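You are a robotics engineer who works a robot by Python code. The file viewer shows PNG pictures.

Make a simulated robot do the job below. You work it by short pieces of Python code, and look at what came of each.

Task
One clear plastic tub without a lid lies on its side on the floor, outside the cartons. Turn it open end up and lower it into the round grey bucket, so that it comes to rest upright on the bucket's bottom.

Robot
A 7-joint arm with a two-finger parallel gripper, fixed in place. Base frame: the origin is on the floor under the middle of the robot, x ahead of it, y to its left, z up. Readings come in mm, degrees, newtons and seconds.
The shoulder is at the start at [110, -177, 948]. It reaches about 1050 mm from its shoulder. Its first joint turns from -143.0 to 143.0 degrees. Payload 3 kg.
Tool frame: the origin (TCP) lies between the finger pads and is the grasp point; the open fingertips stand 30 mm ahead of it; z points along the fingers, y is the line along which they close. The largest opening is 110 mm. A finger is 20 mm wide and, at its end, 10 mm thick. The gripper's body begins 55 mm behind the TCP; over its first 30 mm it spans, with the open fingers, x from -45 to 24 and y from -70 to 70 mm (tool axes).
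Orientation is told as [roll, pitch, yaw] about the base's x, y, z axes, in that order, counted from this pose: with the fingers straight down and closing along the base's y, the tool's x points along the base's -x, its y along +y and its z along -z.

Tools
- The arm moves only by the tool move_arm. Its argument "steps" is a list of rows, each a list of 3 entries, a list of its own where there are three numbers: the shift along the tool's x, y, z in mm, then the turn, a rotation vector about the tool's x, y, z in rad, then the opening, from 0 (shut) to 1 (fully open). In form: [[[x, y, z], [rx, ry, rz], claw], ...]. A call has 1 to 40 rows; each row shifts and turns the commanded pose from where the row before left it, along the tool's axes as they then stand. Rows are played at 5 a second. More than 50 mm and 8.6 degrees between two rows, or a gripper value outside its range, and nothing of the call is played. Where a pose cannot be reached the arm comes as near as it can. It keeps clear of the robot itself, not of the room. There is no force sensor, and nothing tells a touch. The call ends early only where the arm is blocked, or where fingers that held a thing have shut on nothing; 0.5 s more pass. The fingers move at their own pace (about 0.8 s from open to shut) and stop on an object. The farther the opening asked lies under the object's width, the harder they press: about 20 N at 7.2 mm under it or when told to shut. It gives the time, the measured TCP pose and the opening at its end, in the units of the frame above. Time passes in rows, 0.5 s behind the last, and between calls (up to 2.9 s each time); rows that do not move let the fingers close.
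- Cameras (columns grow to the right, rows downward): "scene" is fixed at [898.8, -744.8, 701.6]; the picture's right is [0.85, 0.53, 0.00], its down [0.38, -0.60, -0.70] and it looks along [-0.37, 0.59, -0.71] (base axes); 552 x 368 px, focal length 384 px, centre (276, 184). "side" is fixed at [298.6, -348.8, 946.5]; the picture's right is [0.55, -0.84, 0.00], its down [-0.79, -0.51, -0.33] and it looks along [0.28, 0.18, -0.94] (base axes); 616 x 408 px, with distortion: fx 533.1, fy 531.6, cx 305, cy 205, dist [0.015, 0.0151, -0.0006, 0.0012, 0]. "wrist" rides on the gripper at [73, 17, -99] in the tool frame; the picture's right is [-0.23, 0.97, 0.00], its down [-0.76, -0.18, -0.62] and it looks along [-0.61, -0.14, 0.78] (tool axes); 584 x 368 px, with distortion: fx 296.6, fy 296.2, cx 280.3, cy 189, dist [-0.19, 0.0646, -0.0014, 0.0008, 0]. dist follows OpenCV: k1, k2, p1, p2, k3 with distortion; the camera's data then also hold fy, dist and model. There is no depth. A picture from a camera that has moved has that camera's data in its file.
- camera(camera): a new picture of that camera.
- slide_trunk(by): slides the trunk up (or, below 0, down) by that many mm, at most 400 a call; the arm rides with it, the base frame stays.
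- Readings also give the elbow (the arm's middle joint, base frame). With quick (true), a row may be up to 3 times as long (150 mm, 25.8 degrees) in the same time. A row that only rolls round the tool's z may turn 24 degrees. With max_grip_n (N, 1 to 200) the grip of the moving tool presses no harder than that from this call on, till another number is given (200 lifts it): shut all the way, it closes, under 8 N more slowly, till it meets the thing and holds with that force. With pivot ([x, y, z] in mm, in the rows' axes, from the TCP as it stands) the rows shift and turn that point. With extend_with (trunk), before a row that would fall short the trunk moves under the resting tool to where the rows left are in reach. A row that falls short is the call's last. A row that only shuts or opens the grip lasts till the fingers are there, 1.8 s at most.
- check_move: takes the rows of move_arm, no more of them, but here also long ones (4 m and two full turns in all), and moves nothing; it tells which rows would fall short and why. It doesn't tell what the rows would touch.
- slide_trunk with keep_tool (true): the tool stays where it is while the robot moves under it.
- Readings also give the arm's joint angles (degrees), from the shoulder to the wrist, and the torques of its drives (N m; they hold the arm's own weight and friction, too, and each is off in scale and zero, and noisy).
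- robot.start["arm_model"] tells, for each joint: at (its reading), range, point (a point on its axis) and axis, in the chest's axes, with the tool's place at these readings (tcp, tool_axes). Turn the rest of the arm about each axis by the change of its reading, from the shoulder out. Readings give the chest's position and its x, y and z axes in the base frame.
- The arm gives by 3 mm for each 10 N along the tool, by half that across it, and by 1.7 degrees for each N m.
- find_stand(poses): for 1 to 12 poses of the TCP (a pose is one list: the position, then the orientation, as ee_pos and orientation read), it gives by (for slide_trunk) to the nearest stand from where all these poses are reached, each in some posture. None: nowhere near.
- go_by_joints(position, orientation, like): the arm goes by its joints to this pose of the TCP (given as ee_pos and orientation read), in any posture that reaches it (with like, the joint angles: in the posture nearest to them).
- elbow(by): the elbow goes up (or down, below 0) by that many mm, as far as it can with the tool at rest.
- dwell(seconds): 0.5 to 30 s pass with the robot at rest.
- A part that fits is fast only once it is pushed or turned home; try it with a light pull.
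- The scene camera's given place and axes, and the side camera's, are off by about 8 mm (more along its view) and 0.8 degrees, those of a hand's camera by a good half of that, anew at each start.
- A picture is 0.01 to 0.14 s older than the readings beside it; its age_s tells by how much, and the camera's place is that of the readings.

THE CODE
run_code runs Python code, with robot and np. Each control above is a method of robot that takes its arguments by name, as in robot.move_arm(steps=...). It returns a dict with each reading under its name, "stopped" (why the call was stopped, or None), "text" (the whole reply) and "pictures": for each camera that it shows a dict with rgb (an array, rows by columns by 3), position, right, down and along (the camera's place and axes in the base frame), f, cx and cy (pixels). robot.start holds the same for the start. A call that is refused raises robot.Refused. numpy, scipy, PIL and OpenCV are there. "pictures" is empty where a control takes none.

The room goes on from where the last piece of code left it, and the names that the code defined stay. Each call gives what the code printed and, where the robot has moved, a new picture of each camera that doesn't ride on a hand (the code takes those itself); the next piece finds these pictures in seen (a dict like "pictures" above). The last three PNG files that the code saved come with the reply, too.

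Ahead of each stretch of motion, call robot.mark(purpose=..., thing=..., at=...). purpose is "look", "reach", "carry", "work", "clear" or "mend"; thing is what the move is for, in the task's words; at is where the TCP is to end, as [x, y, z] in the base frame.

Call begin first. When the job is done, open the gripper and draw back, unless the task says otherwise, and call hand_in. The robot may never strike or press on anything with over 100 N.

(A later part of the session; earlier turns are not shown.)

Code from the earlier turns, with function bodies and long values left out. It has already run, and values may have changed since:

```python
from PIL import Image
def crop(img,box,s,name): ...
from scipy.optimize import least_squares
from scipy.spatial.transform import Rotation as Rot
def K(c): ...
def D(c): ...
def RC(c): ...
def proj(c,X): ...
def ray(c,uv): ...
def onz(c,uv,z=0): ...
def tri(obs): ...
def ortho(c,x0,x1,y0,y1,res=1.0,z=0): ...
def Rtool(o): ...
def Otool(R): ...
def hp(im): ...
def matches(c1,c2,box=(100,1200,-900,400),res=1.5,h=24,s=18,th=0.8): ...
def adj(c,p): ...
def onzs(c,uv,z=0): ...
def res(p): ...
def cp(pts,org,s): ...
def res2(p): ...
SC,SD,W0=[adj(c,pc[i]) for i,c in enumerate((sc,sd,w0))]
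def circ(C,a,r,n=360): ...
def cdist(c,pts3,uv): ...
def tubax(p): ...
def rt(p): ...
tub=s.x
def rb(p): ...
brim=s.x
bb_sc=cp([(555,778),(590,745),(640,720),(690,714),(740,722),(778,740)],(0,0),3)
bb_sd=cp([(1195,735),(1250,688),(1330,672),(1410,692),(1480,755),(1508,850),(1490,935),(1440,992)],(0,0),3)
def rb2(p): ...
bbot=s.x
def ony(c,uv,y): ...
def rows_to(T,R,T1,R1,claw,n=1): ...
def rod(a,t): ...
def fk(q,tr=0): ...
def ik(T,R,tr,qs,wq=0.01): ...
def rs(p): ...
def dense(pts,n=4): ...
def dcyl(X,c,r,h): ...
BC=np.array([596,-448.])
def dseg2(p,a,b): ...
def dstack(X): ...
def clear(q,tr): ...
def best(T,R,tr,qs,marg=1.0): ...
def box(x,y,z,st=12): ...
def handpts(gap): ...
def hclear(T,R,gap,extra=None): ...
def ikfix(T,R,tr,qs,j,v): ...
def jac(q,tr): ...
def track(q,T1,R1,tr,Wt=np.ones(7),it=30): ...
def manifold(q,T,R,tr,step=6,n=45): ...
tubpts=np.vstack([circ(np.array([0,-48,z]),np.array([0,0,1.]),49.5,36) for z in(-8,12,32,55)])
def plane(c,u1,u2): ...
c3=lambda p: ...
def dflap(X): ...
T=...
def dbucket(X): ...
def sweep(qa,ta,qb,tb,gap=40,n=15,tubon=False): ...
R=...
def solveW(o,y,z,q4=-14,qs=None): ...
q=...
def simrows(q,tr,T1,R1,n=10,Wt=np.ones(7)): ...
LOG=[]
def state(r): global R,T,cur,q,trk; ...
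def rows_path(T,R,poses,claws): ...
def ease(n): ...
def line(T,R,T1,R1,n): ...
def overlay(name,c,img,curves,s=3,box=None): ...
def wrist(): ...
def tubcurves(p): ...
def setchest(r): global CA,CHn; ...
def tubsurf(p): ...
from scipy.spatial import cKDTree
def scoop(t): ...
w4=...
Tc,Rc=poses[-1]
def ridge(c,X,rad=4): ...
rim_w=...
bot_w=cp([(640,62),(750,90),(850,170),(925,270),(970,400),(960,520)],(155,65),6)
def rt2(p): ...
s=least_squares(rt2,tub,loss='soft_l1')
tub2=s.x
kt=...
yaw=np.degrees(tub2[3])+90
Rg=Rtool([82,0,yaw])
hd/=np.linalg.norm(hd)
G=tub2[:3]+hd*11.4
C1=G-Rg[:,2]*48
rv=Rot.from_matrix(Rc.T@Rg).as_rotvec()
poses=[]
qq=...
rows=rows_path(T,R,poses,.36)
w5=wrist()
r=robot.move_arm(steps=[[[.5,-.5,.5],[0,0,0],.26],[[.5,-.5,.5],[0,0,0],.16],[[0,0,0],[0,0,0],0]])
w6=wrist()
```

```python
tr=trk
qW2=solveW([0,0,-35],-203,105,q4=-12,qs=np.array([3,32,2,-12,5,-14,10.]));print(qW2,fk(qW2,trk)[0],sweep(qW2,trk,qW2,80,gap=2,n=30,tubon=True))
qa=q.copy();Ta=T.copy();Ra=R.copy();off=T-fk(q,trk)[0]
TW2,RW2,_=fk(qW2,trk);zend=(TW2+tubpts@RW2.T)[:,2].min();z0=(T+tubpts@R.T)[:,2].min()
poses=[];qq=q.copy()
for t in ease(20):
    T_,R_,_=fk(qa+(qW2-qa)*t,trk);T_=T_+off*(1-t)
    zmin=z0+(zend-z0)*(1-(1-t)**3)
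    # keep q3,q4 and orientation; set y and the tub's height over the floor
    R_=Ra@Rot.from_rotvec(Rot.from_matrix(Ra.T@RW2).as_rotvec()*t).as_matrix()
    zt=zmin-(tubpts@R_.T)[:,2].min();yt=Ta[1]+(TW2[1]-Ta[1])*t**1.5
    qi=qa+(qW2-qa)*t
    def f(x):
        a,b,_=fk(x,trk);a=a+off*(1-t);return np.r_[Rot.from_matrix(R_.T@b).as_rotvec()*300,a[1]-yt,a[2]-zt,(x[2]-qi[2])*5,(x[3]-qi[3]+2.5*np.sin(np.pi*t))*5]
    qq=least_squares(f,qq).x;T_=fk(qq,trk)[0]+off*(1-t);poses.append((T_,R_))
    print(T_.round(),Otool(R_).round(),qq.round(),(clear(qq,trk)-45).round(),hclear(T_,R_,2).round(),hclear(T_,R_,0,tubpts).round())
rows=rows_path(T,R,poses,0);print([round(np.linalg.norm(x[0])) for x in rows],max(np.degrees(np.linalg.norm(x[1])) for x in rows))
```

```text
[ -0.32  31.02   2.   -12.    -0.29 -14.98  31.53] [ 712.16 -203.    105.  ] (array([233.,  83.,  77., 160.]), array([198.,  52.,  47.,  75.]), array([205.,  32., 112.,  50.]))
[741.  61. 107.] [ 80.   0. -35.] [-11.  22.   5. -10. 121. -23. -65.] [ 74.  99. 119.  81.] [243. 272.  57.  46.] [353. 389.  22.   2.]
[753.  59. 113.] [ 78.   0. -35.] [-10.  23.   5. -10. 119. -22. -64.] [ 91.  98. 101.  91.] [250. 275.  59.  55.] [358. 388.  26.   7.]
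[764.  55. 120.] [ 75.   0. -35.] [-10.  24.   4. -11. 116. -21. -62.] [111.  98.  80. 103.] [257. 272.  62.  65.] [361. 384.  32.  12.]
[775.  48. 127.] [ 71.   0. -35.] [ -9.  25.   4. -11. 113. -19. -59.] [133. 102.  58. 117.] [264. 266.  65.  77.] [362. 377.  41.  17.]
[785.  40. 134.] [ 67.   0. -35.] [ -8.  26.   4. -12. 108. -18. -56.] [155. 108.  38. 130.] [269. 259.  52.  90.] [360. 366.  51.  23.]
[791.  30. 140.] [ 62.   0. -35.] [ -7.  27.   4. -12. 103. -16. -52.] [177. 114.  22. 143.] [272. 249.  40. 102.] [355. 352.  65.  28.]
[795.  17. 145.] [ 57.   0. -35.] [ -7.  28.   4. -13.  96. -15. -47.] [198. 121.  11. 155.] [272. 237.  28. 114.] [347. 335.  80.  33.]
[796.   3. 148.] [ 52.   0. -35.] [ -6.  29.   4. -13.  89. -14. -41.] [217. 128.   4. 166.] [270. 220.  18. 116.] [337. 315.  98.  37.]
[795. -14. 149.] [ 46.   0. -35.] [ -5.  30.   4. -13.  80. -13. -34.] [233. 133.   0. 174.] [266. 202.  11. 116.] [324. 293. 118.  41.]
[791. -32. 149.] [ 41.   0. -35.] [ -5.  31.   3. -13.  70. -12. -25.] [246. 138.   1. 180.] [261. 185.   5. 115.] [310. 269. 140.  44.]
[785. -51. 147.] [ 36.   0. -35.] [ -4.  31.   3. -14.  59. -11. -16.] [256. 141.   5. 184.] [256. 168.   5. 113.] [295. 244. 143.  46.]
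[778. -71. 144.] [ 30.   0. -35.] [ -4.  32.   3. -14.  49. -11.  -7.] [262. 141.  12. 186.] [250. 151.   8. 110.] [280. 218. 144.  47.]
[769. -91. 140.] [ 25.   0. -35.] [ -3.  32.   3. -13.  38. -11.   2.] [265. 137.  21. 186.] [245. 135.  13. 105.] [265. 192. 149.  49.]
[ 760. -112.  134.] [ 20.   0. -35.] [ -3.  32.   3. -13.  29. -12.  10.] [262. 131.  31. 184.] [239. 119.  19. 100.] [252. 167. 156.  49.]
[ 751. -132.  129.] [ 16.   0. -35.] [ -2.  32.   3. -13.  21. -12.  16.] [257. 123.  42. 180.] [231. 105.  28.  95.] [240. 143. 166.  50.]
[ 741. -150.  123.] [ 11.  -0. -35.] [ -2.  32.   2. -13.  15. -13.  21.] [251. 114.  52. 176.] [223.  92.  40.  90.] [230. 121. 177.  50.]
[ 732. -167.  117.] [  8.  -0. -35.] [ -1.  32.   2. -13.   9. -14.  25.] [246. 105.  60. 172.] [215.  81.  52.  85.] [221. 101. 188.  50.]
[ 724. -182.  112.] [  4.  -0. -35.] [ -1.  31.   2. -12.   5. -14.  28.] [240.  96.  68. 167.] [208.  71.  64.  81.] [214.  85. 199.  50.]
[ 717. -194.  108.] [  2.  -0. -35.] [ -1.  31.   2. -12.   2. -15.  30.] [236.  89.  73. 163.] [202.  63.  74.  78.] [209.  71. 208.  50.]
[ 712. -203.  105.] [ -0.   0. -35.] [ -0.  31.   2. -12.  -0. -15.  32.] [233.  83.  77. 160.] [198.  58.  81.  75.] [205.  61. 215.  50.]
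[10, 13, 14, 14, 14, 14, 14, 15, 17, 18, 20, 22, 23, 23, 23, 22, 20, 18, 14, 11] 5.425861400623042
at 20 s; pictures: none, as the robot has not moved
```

```python
def plan(b1,pw,n=20,show=False):
    poses=[];out=[]
    for t in ease(n):
        qi=qa+(qW2-qa)*t;qi[0]+=b1*np.sin(np.pi*t);qi[3]-=3.5*np.sin(np.pi*t**.5)
        zmin=z0+(zend-z0)*(.35*(1-(1-t)**8)+.65*t**pw)
        for k in range(4):
            T_,R_,_=fk(qi,trk);T_=T_+off*(1-t);qi[1]+=(zmin-(T_+tubpts@R_.T)[:,2].min())/30
        T_,R_,_=fk(qi,trk);T_=T_+off*(1-t);poses.append((T_,R_))
        c=np.r_[clear(qi,trk)-45,hclear(T_,R_,2),hclear(T_,R_,0,tubpts)];out.append(c)
        if show: print(T_.round(),Otool(R_).round(),qi.round(),c.round())
    return poses,np.min(out,0).round()
for b1 in(0,1,2,3): print(b1,plan(b1,2)[1])
poses,_=plan(2,2,show=True)
rows=rows_path(T,R,poses,0);print([round(np.linalg.norm(x[0])) for x in rows],max(np.degrees(np.linalg.norm(x[1])) for x in rows))
```

```text
0 [ 74.  83.   2.  81. 197.  58.  27.  43. 190.  61.   3.   2.]
1 [ 74.  83.   9.  81. 195.  58.  33.  43. 189.  61.   6.   2.]
2 [ 74.  83.  16.  81. 194.  58.  32.  43. 189.  61.   8.   2.]
3 [ 74.  83.  23.  81. 192.  58.  29.  43. 188.  61.  11.   2.]
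[727.  67. 107.] [ 80.   4. -34.] [-11.  23.   5. -12. 120. -23. -65.] [ 74. 101. 122.  81. 236. 274.  51.  43. 344. 392.  15.   2.]
[722.  72. 112.] [ 78.   7. -32.] [-10.  24.   5. -12. 117. -23. -62.] [ 85. 100. 110.  89. 234. 278.  46.  48. 338. 395.  11.   5.]
[715.  76. 116.] [ 76.  10. -30.] [ -9.  25.   4. -13. 112. -23. -58.] [ 97.  98.  98.  97. 231. 282.  41.  53. 331. 396.   8.   9.]
[707.  78. 120.] [ 73.  12. -28.] [ -9.  26.   4. -13. 106. -22. -53.] [110.  98.  85. 105. 226. 281.  39.  59. 320. 394.  10.  12.]
[698.  77. 123.] [ 70.  15. -25.] [ -8.  26.   4. -14. 100. -22. -48.] [125.  99.  72. 113. 219. 276.  39.  64. 307. 388.  15.  15.]
[690.  73. 126.] [ 66.  18. -23.] [ -7.  27.   4. -14.  93. -21. -43.] [141. 100.  59. 121. 212. 265.  43.  71. 291. 378.  23.  17.]
[683.  64. 127.] [ 61.  20. -22.] [ -6.  28.   4. -14.  85. -21. -37.] [158. 102.  46. 129. 205. 250.  51.  77. 274. 362.  35.  19.]
[678.  52. 129.] [ 56.  21. -21.] [ -5.  29.   4. -14.  78. -20. -31.] [175. 105.  35. 136. 199. 231.  60.  85. 256. 342.  51.  21.]
[677.  35. 129.] [ 50.  22. -21.] [ -4.  29.   4. -14.  70. -20. -24.] [192. 108.  26. 145. 195. 212.  51.  94. 238. 317.  71.  23.]
[677.  14. 129.] [ 44.  22. -22.] [ -4.  30.   3. -14.  61. -19. -18.] [206. 111.  18. 152. 194. 191.  44.  95. 222. 289.  94.  25.]
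[680. -11. 128.] [ 37.  21. -24.] [ -3.  30.   3. -14.  53. -19. -11.] [216. 115.  16. 158. 194. 172.  38.  93. 208. 258. 122.  27.]
[683. -37. 127.] [ 31.  20. -26.] [ -2.  31.   3. -13.  45. -18.  -5.] [220. 118.  19. 163. 196. 153.  35.  91. 198. 226. 151.  30.]
[688. -64. 124.] [ 25.  17. -28.] [ -2.  31.   3. -13.  37. -18.   1.] [222. 118.  26. 166. 199. 137.  32.  88. 192. 195. 163.  33.]
[693. -92. 121.] [ 19.  15. -30.] [ -2.  31.   3. -13.  30. -17.   7.] [224. 116.  35. 168. 201. 120.  32.  86. 189. 166. 165.  36.]
[ 697. -118.  118.] [ 14.  12. -31.] [ -1.  31.   3. -13.  23. -17.  13.] [225. 111.  46. 168. 199. 103.  37.  83. 189. 139. 171.  39.]
[ 701. -141.  114.] [ 10.   9. -33.] [ -1.  31.   2. -12.  17. -16.  18.] [227. 105.  55. 167. 198.  89.  46.  81. 189. 116. 180.  41.]
[ 705. -162.  111.] [  6.   6. -34.] [ -1.  31.   2. -12.  11. -16.  22.] [229.  98.  63. 165. 197.  78.  57.  79. 193.  97. 190.  44.]
[ 708. -180.  109.] [  3.   4. -34.] [ -1.  31.   2. -12.   6. -15.  26.] [230.  92.  70. 163. 197.  69.  66.  77. 197.  81. 200.  47.]
[ 710. -193.  106.] [  1.   2. -35.] [ -0.  31.   2. -12.   2. -15.  29.] [232.  87.  74. 161. 197.  62.  75.  76. 201.  69. 208.  49.]
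[ 712. -203.  105.] [ -0.   0. -35.] [ -0.  31.   2. -12.  -0. -15.  32.] [233.  83.  77. 160. 198.  58.  81.  75. 205.  61. 215.  50.]
[8, 8, 9, 9, 9, 9, 11, 14, 17, 21, 24, 27, 28, 28, 27, 24, 21, 18, 14, 10] 6.338885104769835
at 20 s; pictures: none, as the robot has not moved
```

```python
HP2=np.vstack([box((-45,28),(-72,72),(-125,-55),30),box((24,95),(-8,42),(-122,-78),40)]);TP2=tubpts[::2]
def bez(x,t):
    c1=qa+(qW2-qa)/3+x[:7];c2=qa+(qW2-qa)*2/3+x[7:]
    return (1-t)**3*qa+3*t*(1-t)**2*c1+3*t*t*(1-t)*c2+t**3*qW2
ts=np.linspace(0,1,17)
def cost(x):
    r=[];Ts=[];Rs=[]
    for t in ts:
        qi=bez(x,t);T_,R_,_=fk(qi,trk);T_=T_+off*(1-t);Ts.append(T_);Rs.append(R_)
        a=clear(qi,trk)-45;h=hclear(T_,R_,2,HP2);u=hclear(T_,R_,0,TP2)
        r+=list(np.minimum(a[:3]-52,0))+list(np.minimum(h[:3]-48,0))+[2*min(u[2]-min(19+120*t,45),0),3*min(u[3]-(z0+22*(1-(1-t)**8)+10*t),0),10*min(qi[3]+15,0),qi[2]-3]
    Ts=np.array(Ts);r+=list(np.diff(Ts,axis=0).ravel()*.2)+list(np.diff(Ts,2,axis=0).ravel()*.5)
    for a,b in zip(Rs[:-1],Rs[1:]): r+=list(Rot.from_matrix(a.T@b).as_rotvec()*60)
    return np.array(r)
s=least_squares(cost,np.zeros(14),max_nfev=40);xb=s.x
poses=[]
for t in ease(18):
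    qi=bez(xb,t);T_,R_,_=fk(qi,trk);T_=T_+off*(1-t);poses.append((T_,R_))
    print(T_.round(),Otool(R_).round(),qi.round(),np.r_[clear(qi,trk)-45,hclear(T_,R_,2),hclear(T_,R_,0,tubpts)].round())
rows=rows_path(T,R,poses,0);print([round(np.linalg.norm(x[0])) for x in rows],max(np.degrees(np.linalg.norm(x[1])) for x in rows))
```

```text
[730.  60. 108.] [ 81.   2. -33.] [ -9.  22.   4. -10. 119. -24. -64.] [ 70.  92. 124.  80. 231. 267.  58.  44. 343. 387.  23.   3.]
[725.  56. 114.] [ 79.   4. -30.] [ -7.  23.   4. -11. 113. -23. -61.] [ 85.  80. 112.  89. 223. 264.  61.  50. 332. 382.  27.   8.]
[717.  51. 120.] [ 76.   7. -27.] [ -5.  24.   4. -12. 105. -23. -56.] [102.  69.  98. 100. 212. 259.  66.  58. 316. 374.  35.  13.]
[705.  43. 126.] [ 73.  11. -23.] [ -3.  26.   4. -13.  97. -23. -51.] [122.  63.  85. 112. 199. 246.  71.  66. 293. 360.  47.  17.]
[689.  33. 130.] [ 68.  15. -20.] [ -1.  27.   3. -13.  88. -23. -45.] [142.  60.  73. 123. 185. 229.  60.  74. 266. 341.  62.  21.]
[671.  20. 132.] [ 62.  19. -17.] [  0.  28.   3. -14.  78. -22. -38.] [159.  61.  64. 132. 172. 204.  51.  82. 235. 317.  81.  23.]
[654.   4. 132.] [ 55.  22. -16.] [  1.  29.   3. -15.  69. -22. -31.] [172.  64.  58. 140. 162. 180.  46.  89. 204. 290. 105.  24.]
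[639. -14. 129.] [ 47.  25. -16.] [  1.  30.   3. -15.  59. -21. -24.] [177.  70.  55. 147. 157. 157.  43.  95. 175. 260. 132.  25.]
[629. -35. 126.] [ 39.  27. -18.] [  1.  31.   3. -15.  50. -20. -16.] [175.  78.  53. 151. 153. 136.  43.  91. 152. 230. 162.  25.]
[625. -58. 121.] [ 30.  26. -21.] [  0.  31.   3. -15.  42. -20.  -9.] [173.  86.  52. 155. 148. 117.  44.  86. 136. 200. 181.  26.]
[627. -81. 117.] [ 22.  25. -23.] [ -0.  32.   3. -15.  34. -19.  -2.] [175.  92.  51. 157. 147. 103.  46.  81. 129. 172. 183.  27.]
[ 635. -103.  113.] [ 15.  21. -26.] [ -1.  32.   3. -15.  26. -18.   5.] [180.  95.  52. 158. 152.  93.  47.  78. 127. 145. 185.  30.]
[ 648. -125.  109.] [ 10.  17. -29.] [ -1.  32.   3. -14.  20. -17.  11.] [188.  96.  54. 159. 159.  87.  50.  75. 133. 122. 188.  33.]
[ 663. -145.  107.] [  6.  13. -31.] [ -2.  32.   3. -14.  14. -17.  17.] [198.  95.  58. 159. 166.  82.  56.  74. 147. 103. 192.  37.]
[ 678. -164.  106.] [  3.   9. -32.] [ -2.  32.   3. -13.   9. -16.  22.] [209.  93.  62. 160. 175.  73.  63.  74. 163.  88. 197.  41.]
[ 692. -180.  105.] [  2.   5. -33.] [ -1.  31.   2. -13.   5. -16.  26.] [219.  90.  68. 160. 184.  66.  70.  74. 180.  76. 203.  44.]
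[ 704. -193.  105.] [  1.   2. -34.] [ -1.  31.   2. -12.   2. -15.  29.] [227.  86.  73. 160. 192.  61.  76.  74. 194.  67. 209.  48.]
[ 712. -203.  105.] [ -0.   0. -35.] [ -0.  31.   2. -12.  -0. -15.  32.] [233.  83.  77. 160. 198.  58.  81.  75. 205.  61. 215.  50.]
[6, 8, 12, 15, 19, 22, 24, 24, 24, 23, 23, 24, 25, 25, 24, 22, 18, 13] 8.338292339723196
at 20 s; pictures: none, as the robot has not moved
```

```python
poses=[]
for t in ease(21):
    T_,R_,_=fk(bez(xb,t),trk);poses.append((T_+off*(1-t),R_))
rows=rows_path(T,R,poses,0)
ck=robot.check_move(steps=rows);print(ck['text'])
if 'every row' in ck['text']:
    robot.mark(purpose='carry',thing='clear plastic tub, open end up, into the round grey bucket',at=[612,-444,57])
    r=robot.move_arm(steps=rows);state(r)
    w7=wrist();crop(w7['rgb'],(40,40,340,290),4,'b.png')
```

```text
every row is in reach
time: 24.5
ee_pos: [710.5, -203.0, 103.7]
orientation: [0.2, -0.1, -35.0]
finger_gap: 1.7
joint angles: [5.1, 31.3, -2.0, -12.5, 0.3, -14.5, 33.6]
joint torques: [-0.25, 18.71, -0.18, 4.57, -0.06, -0.31, 0.08]
elbow: [573.8, -200.2, 513.0]
joints allow a turn about the tool's z of: [150.0, -210.0]
trunk travel left (down, up): [-45.0, 845.0]
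chest position: [1.6, -1.2, 653.3]
chest axes: [[1.0, 0.0, -0.0024], [0.0, 1.0, 0.0015], [0.0024, -0.0015, 1.0]]
stopped None model err [-0.06 -1.31  2.35] trunk -208.6 arm clear [230.73  81.06  78.2  161.05]
at 25 s; pictures: scene, side, b.png
```

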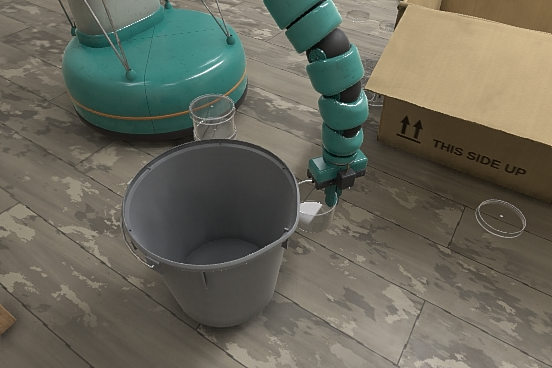

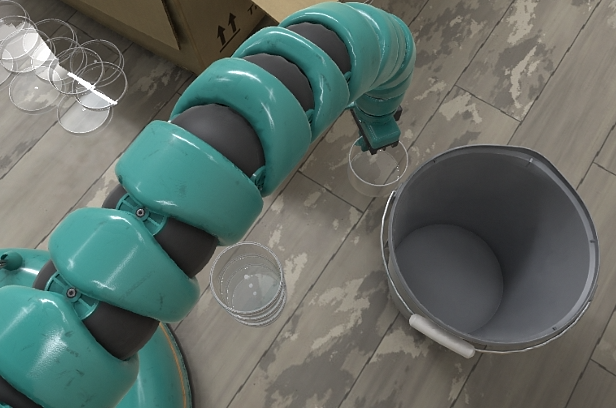

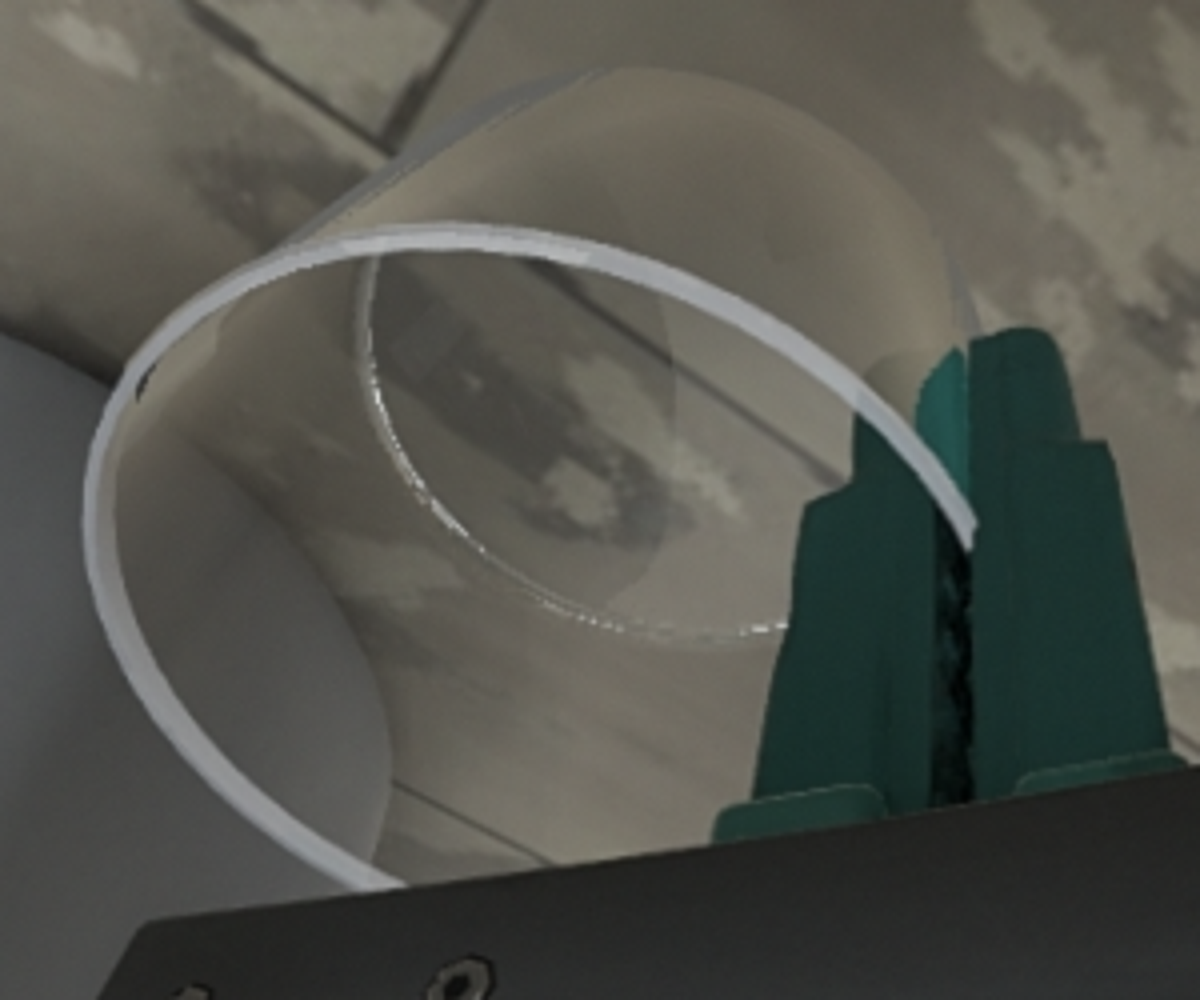

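```python
Tc,Rc=poses[-1]
rim_h=cp([(960,520),(880,420),(780,338),(680,283),(560,248),(440,236),(330,250),(230,290),(150,352),(105,440),(95,530),(120,635),(175,730),(260,815),(360,880)],(40,40),4)
bot_h=cp([(620,68),(720,78),(810,115),(890,180),(945,255),(357,320),(372,410),(420,505),(500,578),(600,628),(700,646)],(40,40),4)
def hax(p): a=np.array([p[3],p[4],-1]);return a/np.linalg.norm(a)
def hcur(p,T,R,n=360):
    a=R@hax(p);C=T+R@p[:3];return circ(C,a,p[5],n),circ(C-a*p[7],a,p[6],n)
def rh(p):
    a,b=hcur(p,T,R);return np.r_[cdist(w7,a,rim_h),cdist(w7,b,bot_h),(p[5]-48.6)*5,(p[6]-47.4),(p[7]-62)*.5]
s=least_squares(rh,[0,-48,-10,0,0,48.6,47.4,62]);ph=s.x;print(ph,np.degrees(ph[3:5]),np.std(s.fun))
a,b=hcur(ph,T,R,40)
overlay('a.png',SC,seen['scene']['rgb'],[(a,(255,0,0)),(b,(0,255,0))],10,(280,150,380,245))
overlay('b.png',SD,seen['side']['rgb'],[(a,(255,0,0)),(b,(0,255,0))],10,(330,105,430,210))
```

```text
[  2.24 -46.52  -9.29   0.01  -0.01  48.61  47.04  62.28] [ 0.67 -0.47] 0.41842714533313574
at 25 s; pictures: a.png, b.png
```

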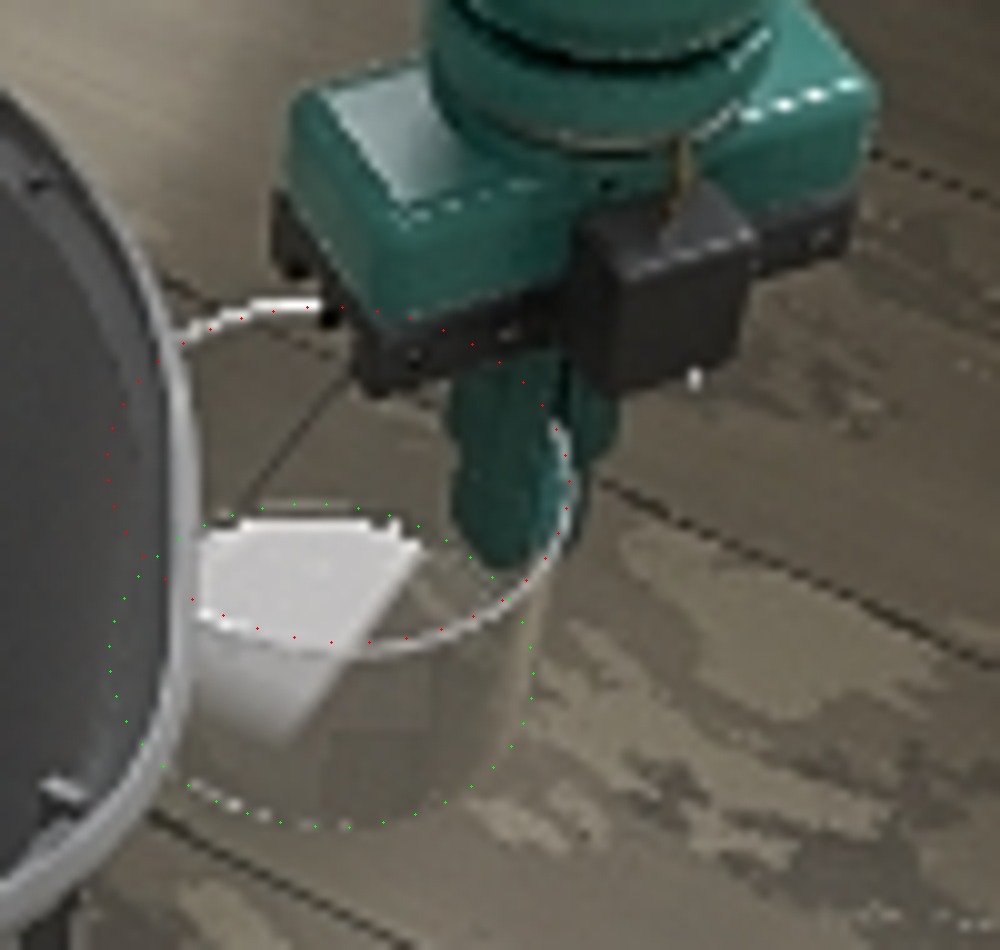

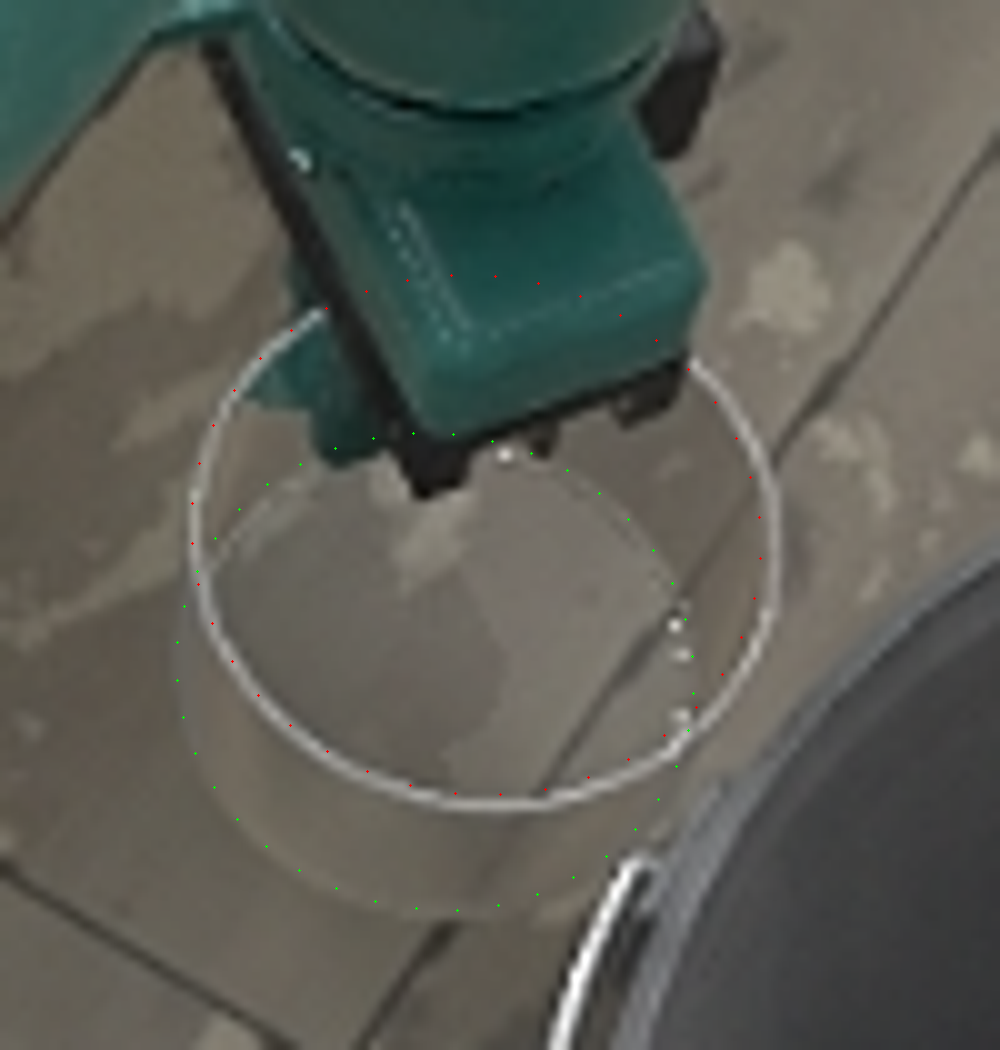

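```python
up=292
sw=sweep(q,trk,q,trk+up,gap=2,n=30,tubon=True);print(sw)
RB=Rtool([0,0,-35]);TB=np.r_[BC,0]+RB@np.array([-14,14,0]);TB[2]=59;print(TB)
Tup=T+[0,0,up];TA=np.r_[TB[:2],trk+up+256]
def over(Tup,R): 
    C=(Tup+TA)/2+[15,-10,10];rv=Rot.from_matrix(R.T@RB).as_rotvec()
    return [((1-t)**2*Tup+2*t*(1-t)*C+t*t*TA,R@Rot.from_rotvec(rv*t).as_matrix()) for t in ease(12)]
qq=q.copy();mn=[]
for T_,R_ in over(Tup,R):
    qq,e=track(qq,T_,R_,trk+up);c=np.r_[clear(qq,trk+up)-45,hclear(T_,R_,2),hclear(T_,R_,0,tubpts)];mn.append(c.min()-100*(e>1));print(T_.round(),qq.round(),round(e,1),c.round())
if min(x.min() for x in sw)>25 and min(mn)>25:
    robot.mark(purpose='carry',thing='clear plastic tub, open end up, into the round grey bucket',at=TB.tolist())
    state(robot.slide_trunk(by=up))
    rows=rows_path(T,R,over(T,R),0);ck=robot.check_move(steps=rows);print(ck['text'])
    if 'every row' in ck['text'] and cur['stopped'] is None and cur['finger_gap']>1:
        state(robot.move_arm(steps=rows))
        w8=wrist();overlay('b.png',w8,w8['rgb'],[(circ(brim[:3],np.array([0,0,1.]),brim[3],120),(255,0,0)),(circ(bbot[:3],np.array([0,0,1.]),bbot[3],80),(0,255,0))],2)
```

```text
(array([231.,  81.,  78., 161.]), array([195.,  50.,  48.,  76.]), array([204.,  30., 113.,  51.]))
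[ 615.5  -444.56   59.  ]
[ 708. -214.  394.] [  6.  31.  -2. -13.   0. -14.  32.] 0.0 [356. 221. 194. 449. 304. 147. 132. 364. 245.  86. 130. 339.]
[ 703. -231.  392.] [  7.  31.  -1. -13.   0. -14.  30.] 0.0 [352. 212. 201. 447. 301. 134. 146. 362. 243.  79. 146. 336.]
[ 697. -252.  388.] [  8.  31.  -1. -13.   0. -14.  28.] 0.0 [348. 201. 212. 443. 298. 119. 163. 358. 242.  75. 166. 333.]
[ 690. -276.  384.] [ 10.  31.  -0. -13.   0. -13.  25.] 0.0 [343. 189. 226. 439. 295. 105. 185. 354. 241.  71. 189. 328.]
[ 681. -302.  378.] [ 12.  31.   0. -14.   0. -13.  22.] 0.0 [339. 178. 242. 433. 292.  92. 201. 348. 242.  65. 216. 323.]
[ 670. -329.  373.] [ 14.  31.   1. -14.   0. -13.  19.] 0.0 [336. 170. 260. 428. 292.  85. 217. 343. 243.  59. 243. 317.]
[ 660. -355.  366.] [ 15.  31.   2. -13.  -0. -13.  16.] 0.0 [333. 164. 279. 421. 292.  78. 236. 336. 247.  56. 270. 311.]
[ 649. -380.  360.] [ 17.  30.   2. -13.   0. -13.  13.] 0.0 [332. 162. 298. 415. 294.  77. 254. 330. 251.  65. 296. 304.]
[ 638. -402.  353.] [ 19.  30.   3. -13.   0. -13.  10.] 0.0 [331. 163. 316. 408. 294.  83. 273. 323. 256.  78. 320. 298.]
[ 628. -421.  347.] [ 21.  30.   3. -13.   0. -13.   8.] 0.0 [331. 165. 332. 402. 292.  93. 289. 317. 262.  78. 340. 292.]
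[ 621. -435.  343.] [ 22.  29.   4. -12.   1. -13.   6.] 0.0 [332. 167. 345. 398. 290. 101. 302. 313. 266.  64. 356. 288.]
[ 615. -445.  339.] [ 23.  29.   4. -12.   1. -13.   4.] 0.0 [332. 169. 353. 394. 289. 107. 310. 309. 269.  54. 367. 284.]
time: 28.6
ee_pos: [711.1, -204.0, 395.9]
orientation: [-0.1, -0.3, -35.0]
finger_gap: 1.7
joint angles: [4.9, 31.4, -1.9, -12.7, 0.0, -14.3, 33.9]
joint torques: [-0.36, 18.18, 0.07, 3.08, -0.09, -0.01, 0.08]
elbow: [575.8, -198.9, 803.7]
trunk travel left (down, up): [-337.0, 553.0]
chest position: [3.8, -0.5, 945.4]
chest axes: [[1.0, -0.0001, -0.0024], [0.0001, 1.0, 0.0015], [0.0024, -0.0015, 1.0]]
stopped None model err [-1.56 -0.66  2.32] trunk 83.5 arm clear [359.57 228.78 191.77 453.22]
every row is in reach
time: 31.5
ee_pos: [613.8, -442.2, 338.7]
orientation: [-0.1, -0.3, -35.0]
finger_gap: 1.7
joint angles: [21.5, 29.4, 4.5, -12.9, 0.3, -12.0, 4.2]
joint torques: [0.5, 17.36, -0.17, 3.19, 0.08, 0.11, -0.01]
elbow: [511.0, -381.1, 758.7]
joints allow a turn about the tool's z of: [180.0, -190.0]
trunk travel left (down, up): [-337.0, 553.0]
chest position: [1.7, -2.5, 943.2]
chest axes: [[1.0, 0.0, -0.0021], [0.0, 1.0, 0.0023], [0.0021, -0.0023, 1.0]]
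stopped None model err [-0.94 -1.35  0.28] trunk 81.3 arm clear [329.2  169.96 352.14 393.98]
at 31 s; pictures: scene, side, b.png
```

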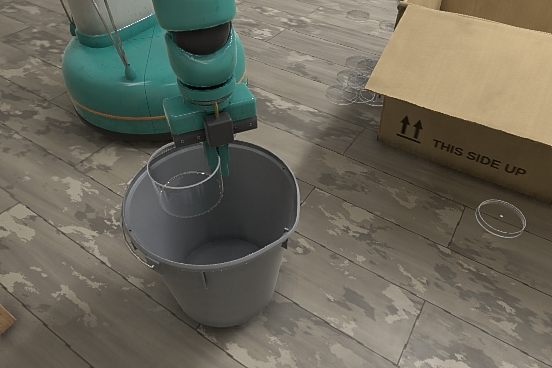

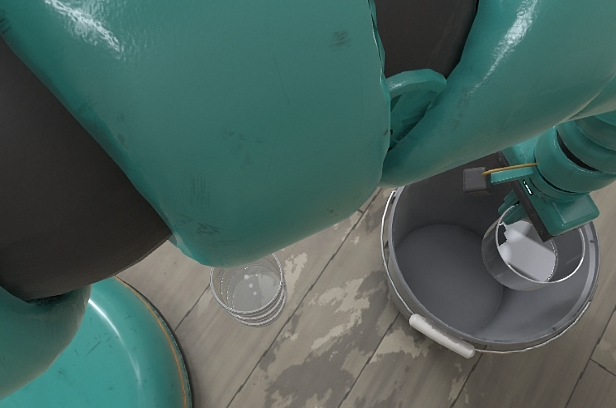

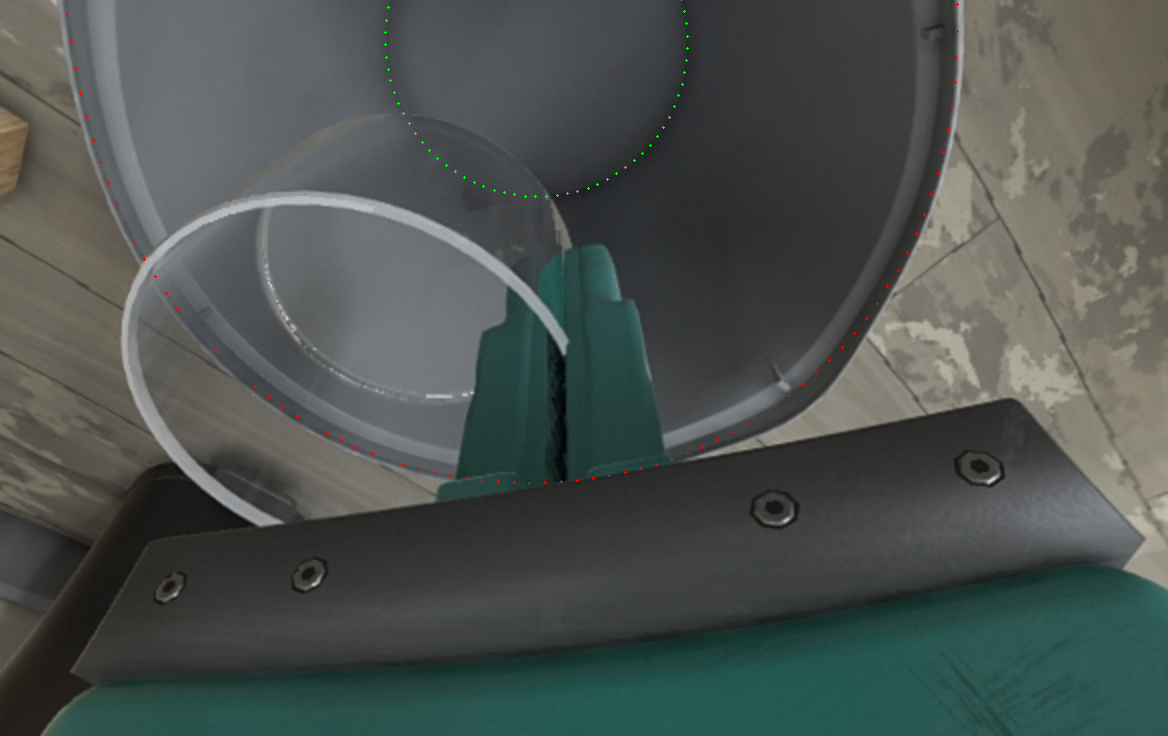

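```python
HB=np.vstack([box((-28,28),(-70,70),(-110,-55)),box((-46,0),(-20,20),(-100,-55)),box((24,95),(2,34),(-118,-82))])
dn=260
Te=T-[0,0,dn]
hc=hclear(Te,R,2,HB);ac=clear(q,trk-dn)-45
tr_=np.hypot(*((Te+tubpts@R.T)[:,:2]-BC).T).max()
print(hc,ac,tr_)
if hc[1]>12 and ac[1]>25 and tr_<92:
    state(robot.slide_trunk(by=-dn))
    w9=wrist();overlay('b.png',w9,w9['rgb'],[(circ(bbot[:3],np.array([0,0,1.]),bbot[3],60),(0,255,0))],2)
```

```text
[189.17  20.14 312.86 133.43] [243.7   57.04 322.59 133.98] 84.58549184345172
time: 35.4
ee_pos: [613.6, -443.2, 79.6]
orientation: [0.1, -0.3, -35.2]
finger_gap: 1.7
joint angles: [24.0, 29.5, 2.8, -12.9, 0.2, -12.1, 5.3]
joint torques: [0.23, 17.71, 0.0, 2.22, 0.07, -0.1, -0.01]
elbow: [512.2, -383.7, 499.9]
trunk travel left (down, up): [-77.0, 813.0]
chest position: [1.1, -1.6, 685.1]
chest axes: [[1.0, 0.0, -0.0021], [0.0, 1.0, 0.0023], [0.0021, -0.0023, 1.0]]
stopped None model err [ 0.78 -2.4   3.86] trunk -176.8 arm clear [246.36  56.57 325.06 138.45]
at 35 s; pictures: scene, side, b.png
```

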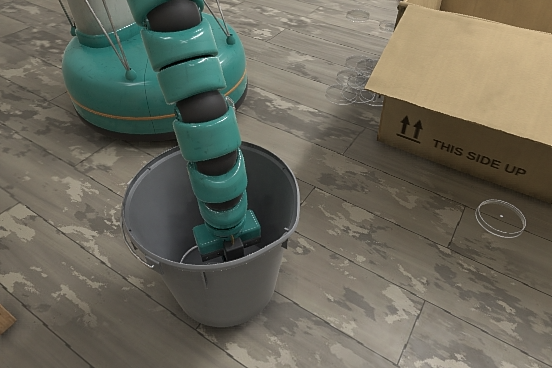

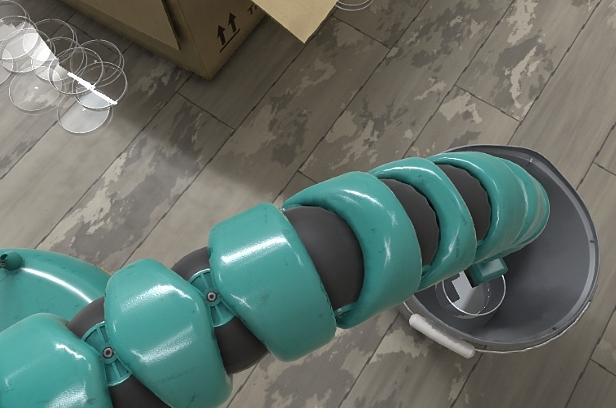

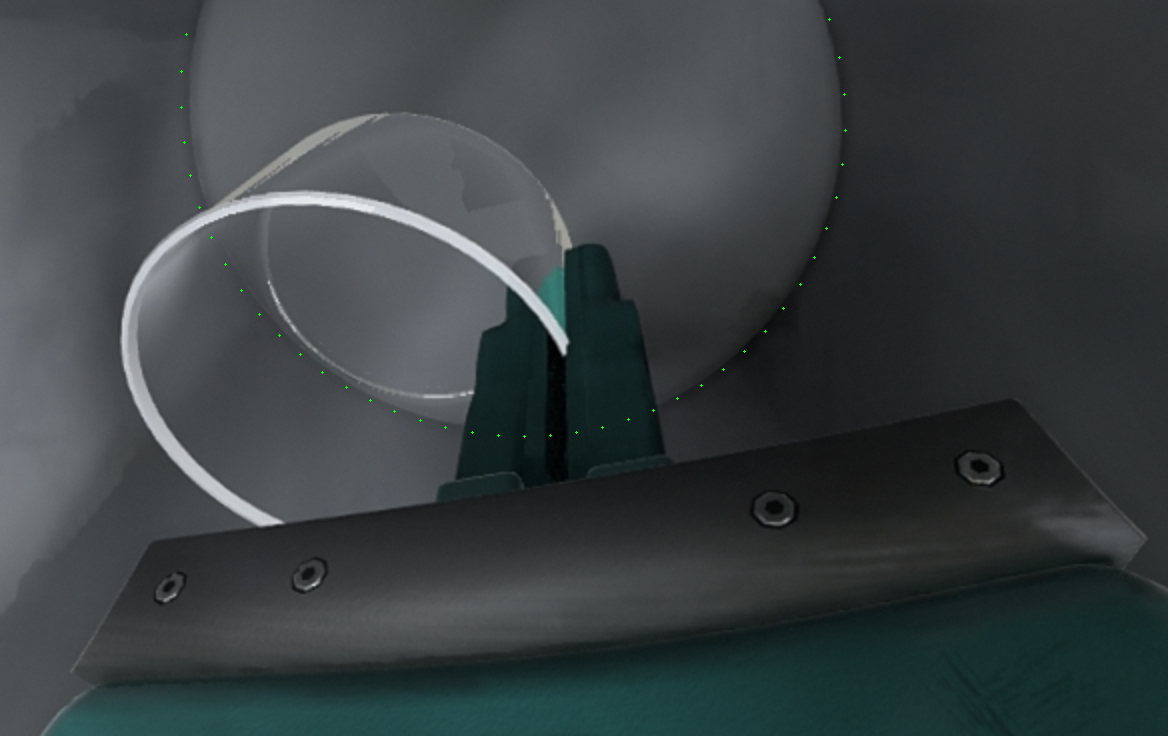

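```python
bb_w=cp([(203,5),(190,60),(189,110),(196,170),(207,200),(400,409),(450,424),(690,392),(750,346),(800,281),(830,210),(842,130),(836,60),(820,5)],(0,0),2)
def rb3(p):
    r=circ(p[:3],np.array([0,0,1.]),p[3]);return np.concatenate([cdist(SC,r,bb_sc),cdist(SD,r,bb_sd),cdist(w9,r,bb_w)*.7])
s=least_squares(rb3,bbot);print(s.x,np.std(s.fun))
bb2=s.x
print([ (r['ee_pos'][2],r['joint torques']) for r in LOG[-2:]])
```

```text
[ 596.77 -448.65    2.3   102.26] 0.6811457546099509
[(338.7, [0.5, 17.36, -0.17, 3.19, 0.08, 0.11, -0.01]), (79.6, [0.23, 17.71, 0.0, 2.22, 0.07, -0.1, -0.01])]
at 35 s; pictures: none, as the robot has not moved
```

```python
TB=np.array([615,-443.5,57.3])
robot.mark(purpose='carry',thing='clear plastic tub, open end up, onto the bottom of the round grey bucket',at=TB.tolist())
state(robot.move_arm(steps=rows_path(T,R,line(T,R,TB,Rtool([0,0,-35.2]),5),0)))
w10=wrist()
Image.fromarray(np.stack([w9['rgb'][:,:,1],w10['rgb'][:,:,1],w10['rgb'][:,:,1]],2)).resize((1168,736),Image.BICUBIC).save('a.png')
crop(w10['rgb'],(0,0,584,368),2,'b.png')
```

```text
time: 36.6
ee_pos: [615.1, -443.1, 59.8]
orientation: [-0.5, 0.2, -35.0]
finger_gap: 1.7
joint angles: [23.7, 27.6, 2.7, -10.8, 0.4, -13.3, 5.8]
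joint torques: [0.84, 10.48, 0.54, -2.23, 0.12, -0.06, -0.02]
elbow: [509.3, -381.0, 472.4]
joints allow a turn about the tool's z of: [170.0, -190.0]
trunk travel left (down, up): [-77.0, 813.0]
chest position: [0.9, -1.4, 685.2]
chest axes: [[1.0, 0.0001, -0.0018], [-0.0001, 1.0, 0.002], [0.0018, -0.002, 1.0]]
stopped None model err [-3.97 -0.75 -0.57] trunk -176.7 arm clear [244.24  55.4  320.9  114.22]
at 37 s; pictures: scene, side, a.png, b.png
```

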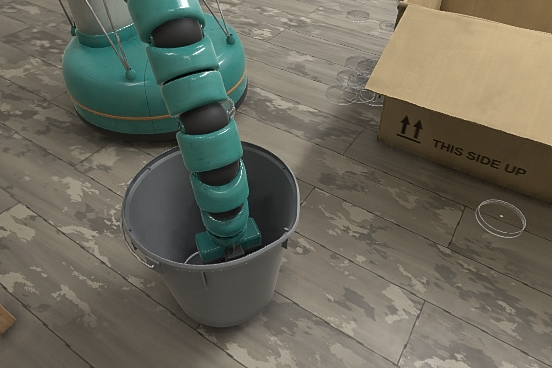

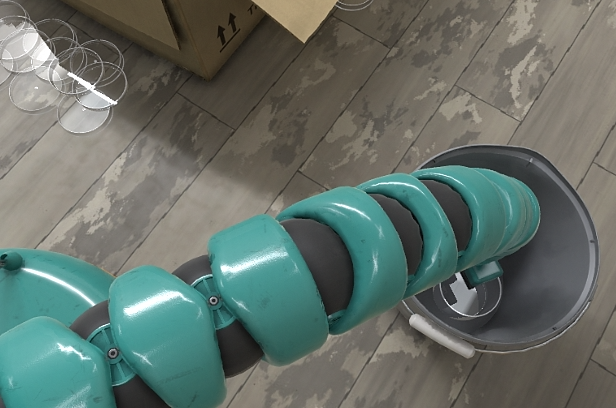

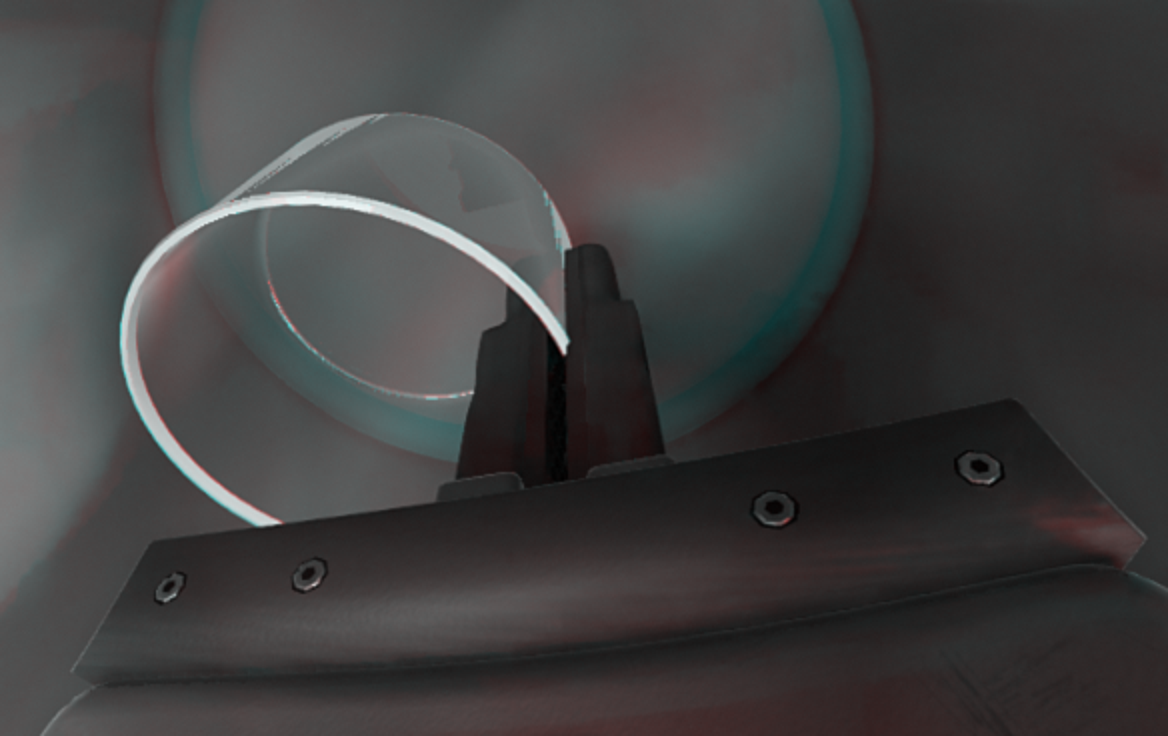

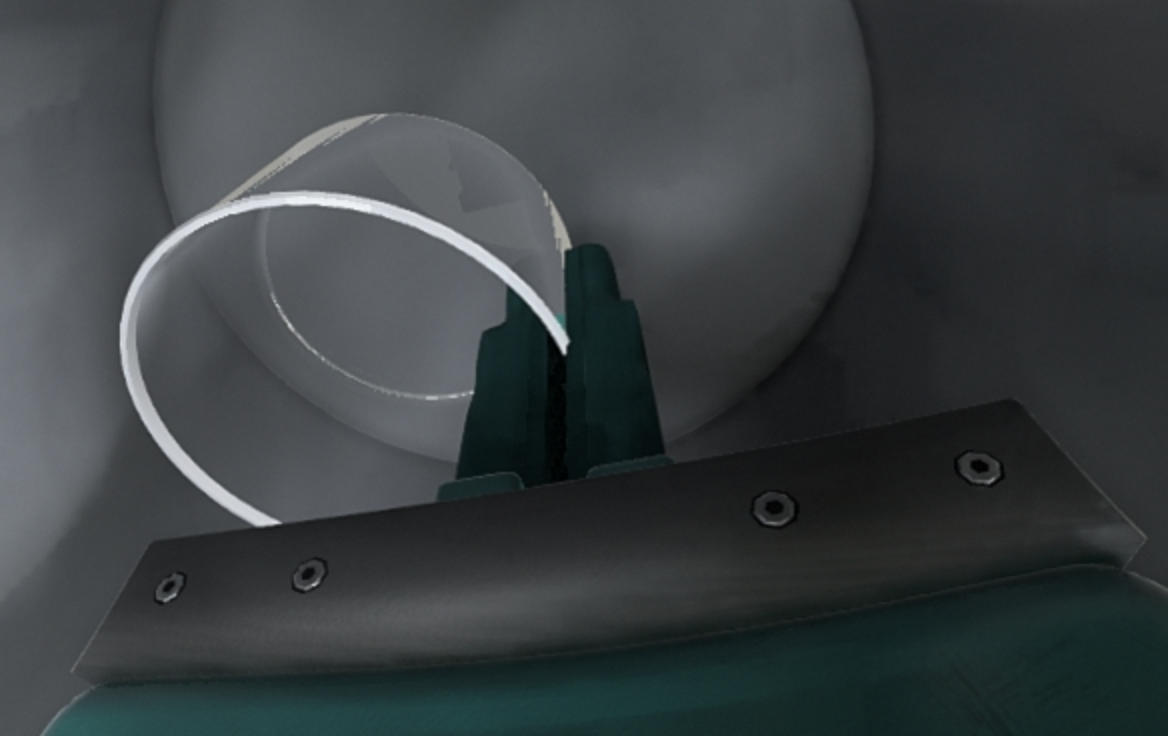

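```python
robot.mark(purpose='clear',thing='clear plastic tub standing in the round grey bucket',at=[615,-443,347])
state(robot.move_arm(steps=[[[0,0,0],[0,0,0],.36]]))
w11=wrist();crop(w11['rgb'],(0,0,584,368),2,'a.png')
if cur['finger_gap']>35 and cur['stopped'] is None:
    state(robot.slide_trunk(by=290))
    w12=wrist();crop(w12['rgb'],(0,0,584,368),2,'b.png')
```

```text
time: 37.6
ee_pos: [615.8, -444.1, 56.7]
orientation: [0.0, 0.3, -35.1]
finger_gap: 40.0
joint angles: [24.0, 27.4, 2.6, -10.5, 1.0, -13.5, 5.3]
joint torques: [-0.05, 18.03, 0.24, 2.89, -0.04, 0.09, 0.06]
elbow: [507.7, -381.0, 469.4]
joints allow a turn about the tool's z of: [170.0, -190.0]
trunk travel left (down, up): [-77.0, 813.0]
chest position: [1.1, -1.6, 685.0]
chest axes: [[1.0, 0.0, -0.002], [0.0, 1.0, 0.0023], [0.002, -0.0023, 1.0]]
stopped None model err [-3.75 -0.37  0.84] trunk -176.9 arm clear [245.51  54.93 322.37 112.54]
time: 41.6
ee_pos: [615.6, -444.0, 346.4]
orientation: [0.0, 0.4, -35.1]
finger_gap: 40.0
joint angles: [23.8, 27.4, 2.7, -10.5, 1.1, -13.4, 5.2]
joint torques: [-0.39, 17.33, 0.26, 4.08, -0.09, -0.11, 0.04]
elbow: [508.5, -379.2, 760.4]
trunk travel left (down, up): [-367.0, 523.0]
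chest position: [1.6, -2.0, 974.3]
chest axes: [[1.0, 0.0, -0.0021], [0.0, 1.0, 0.0023], [0.0021, -0.0023, 1.0]]
stopped None model err [-2.07 -0.52  0.56] trunk 112.4 arm clear [335.99 176.19 356.26 401.96]
at 42 s; pictures: scene, side, a.png, b.png
```

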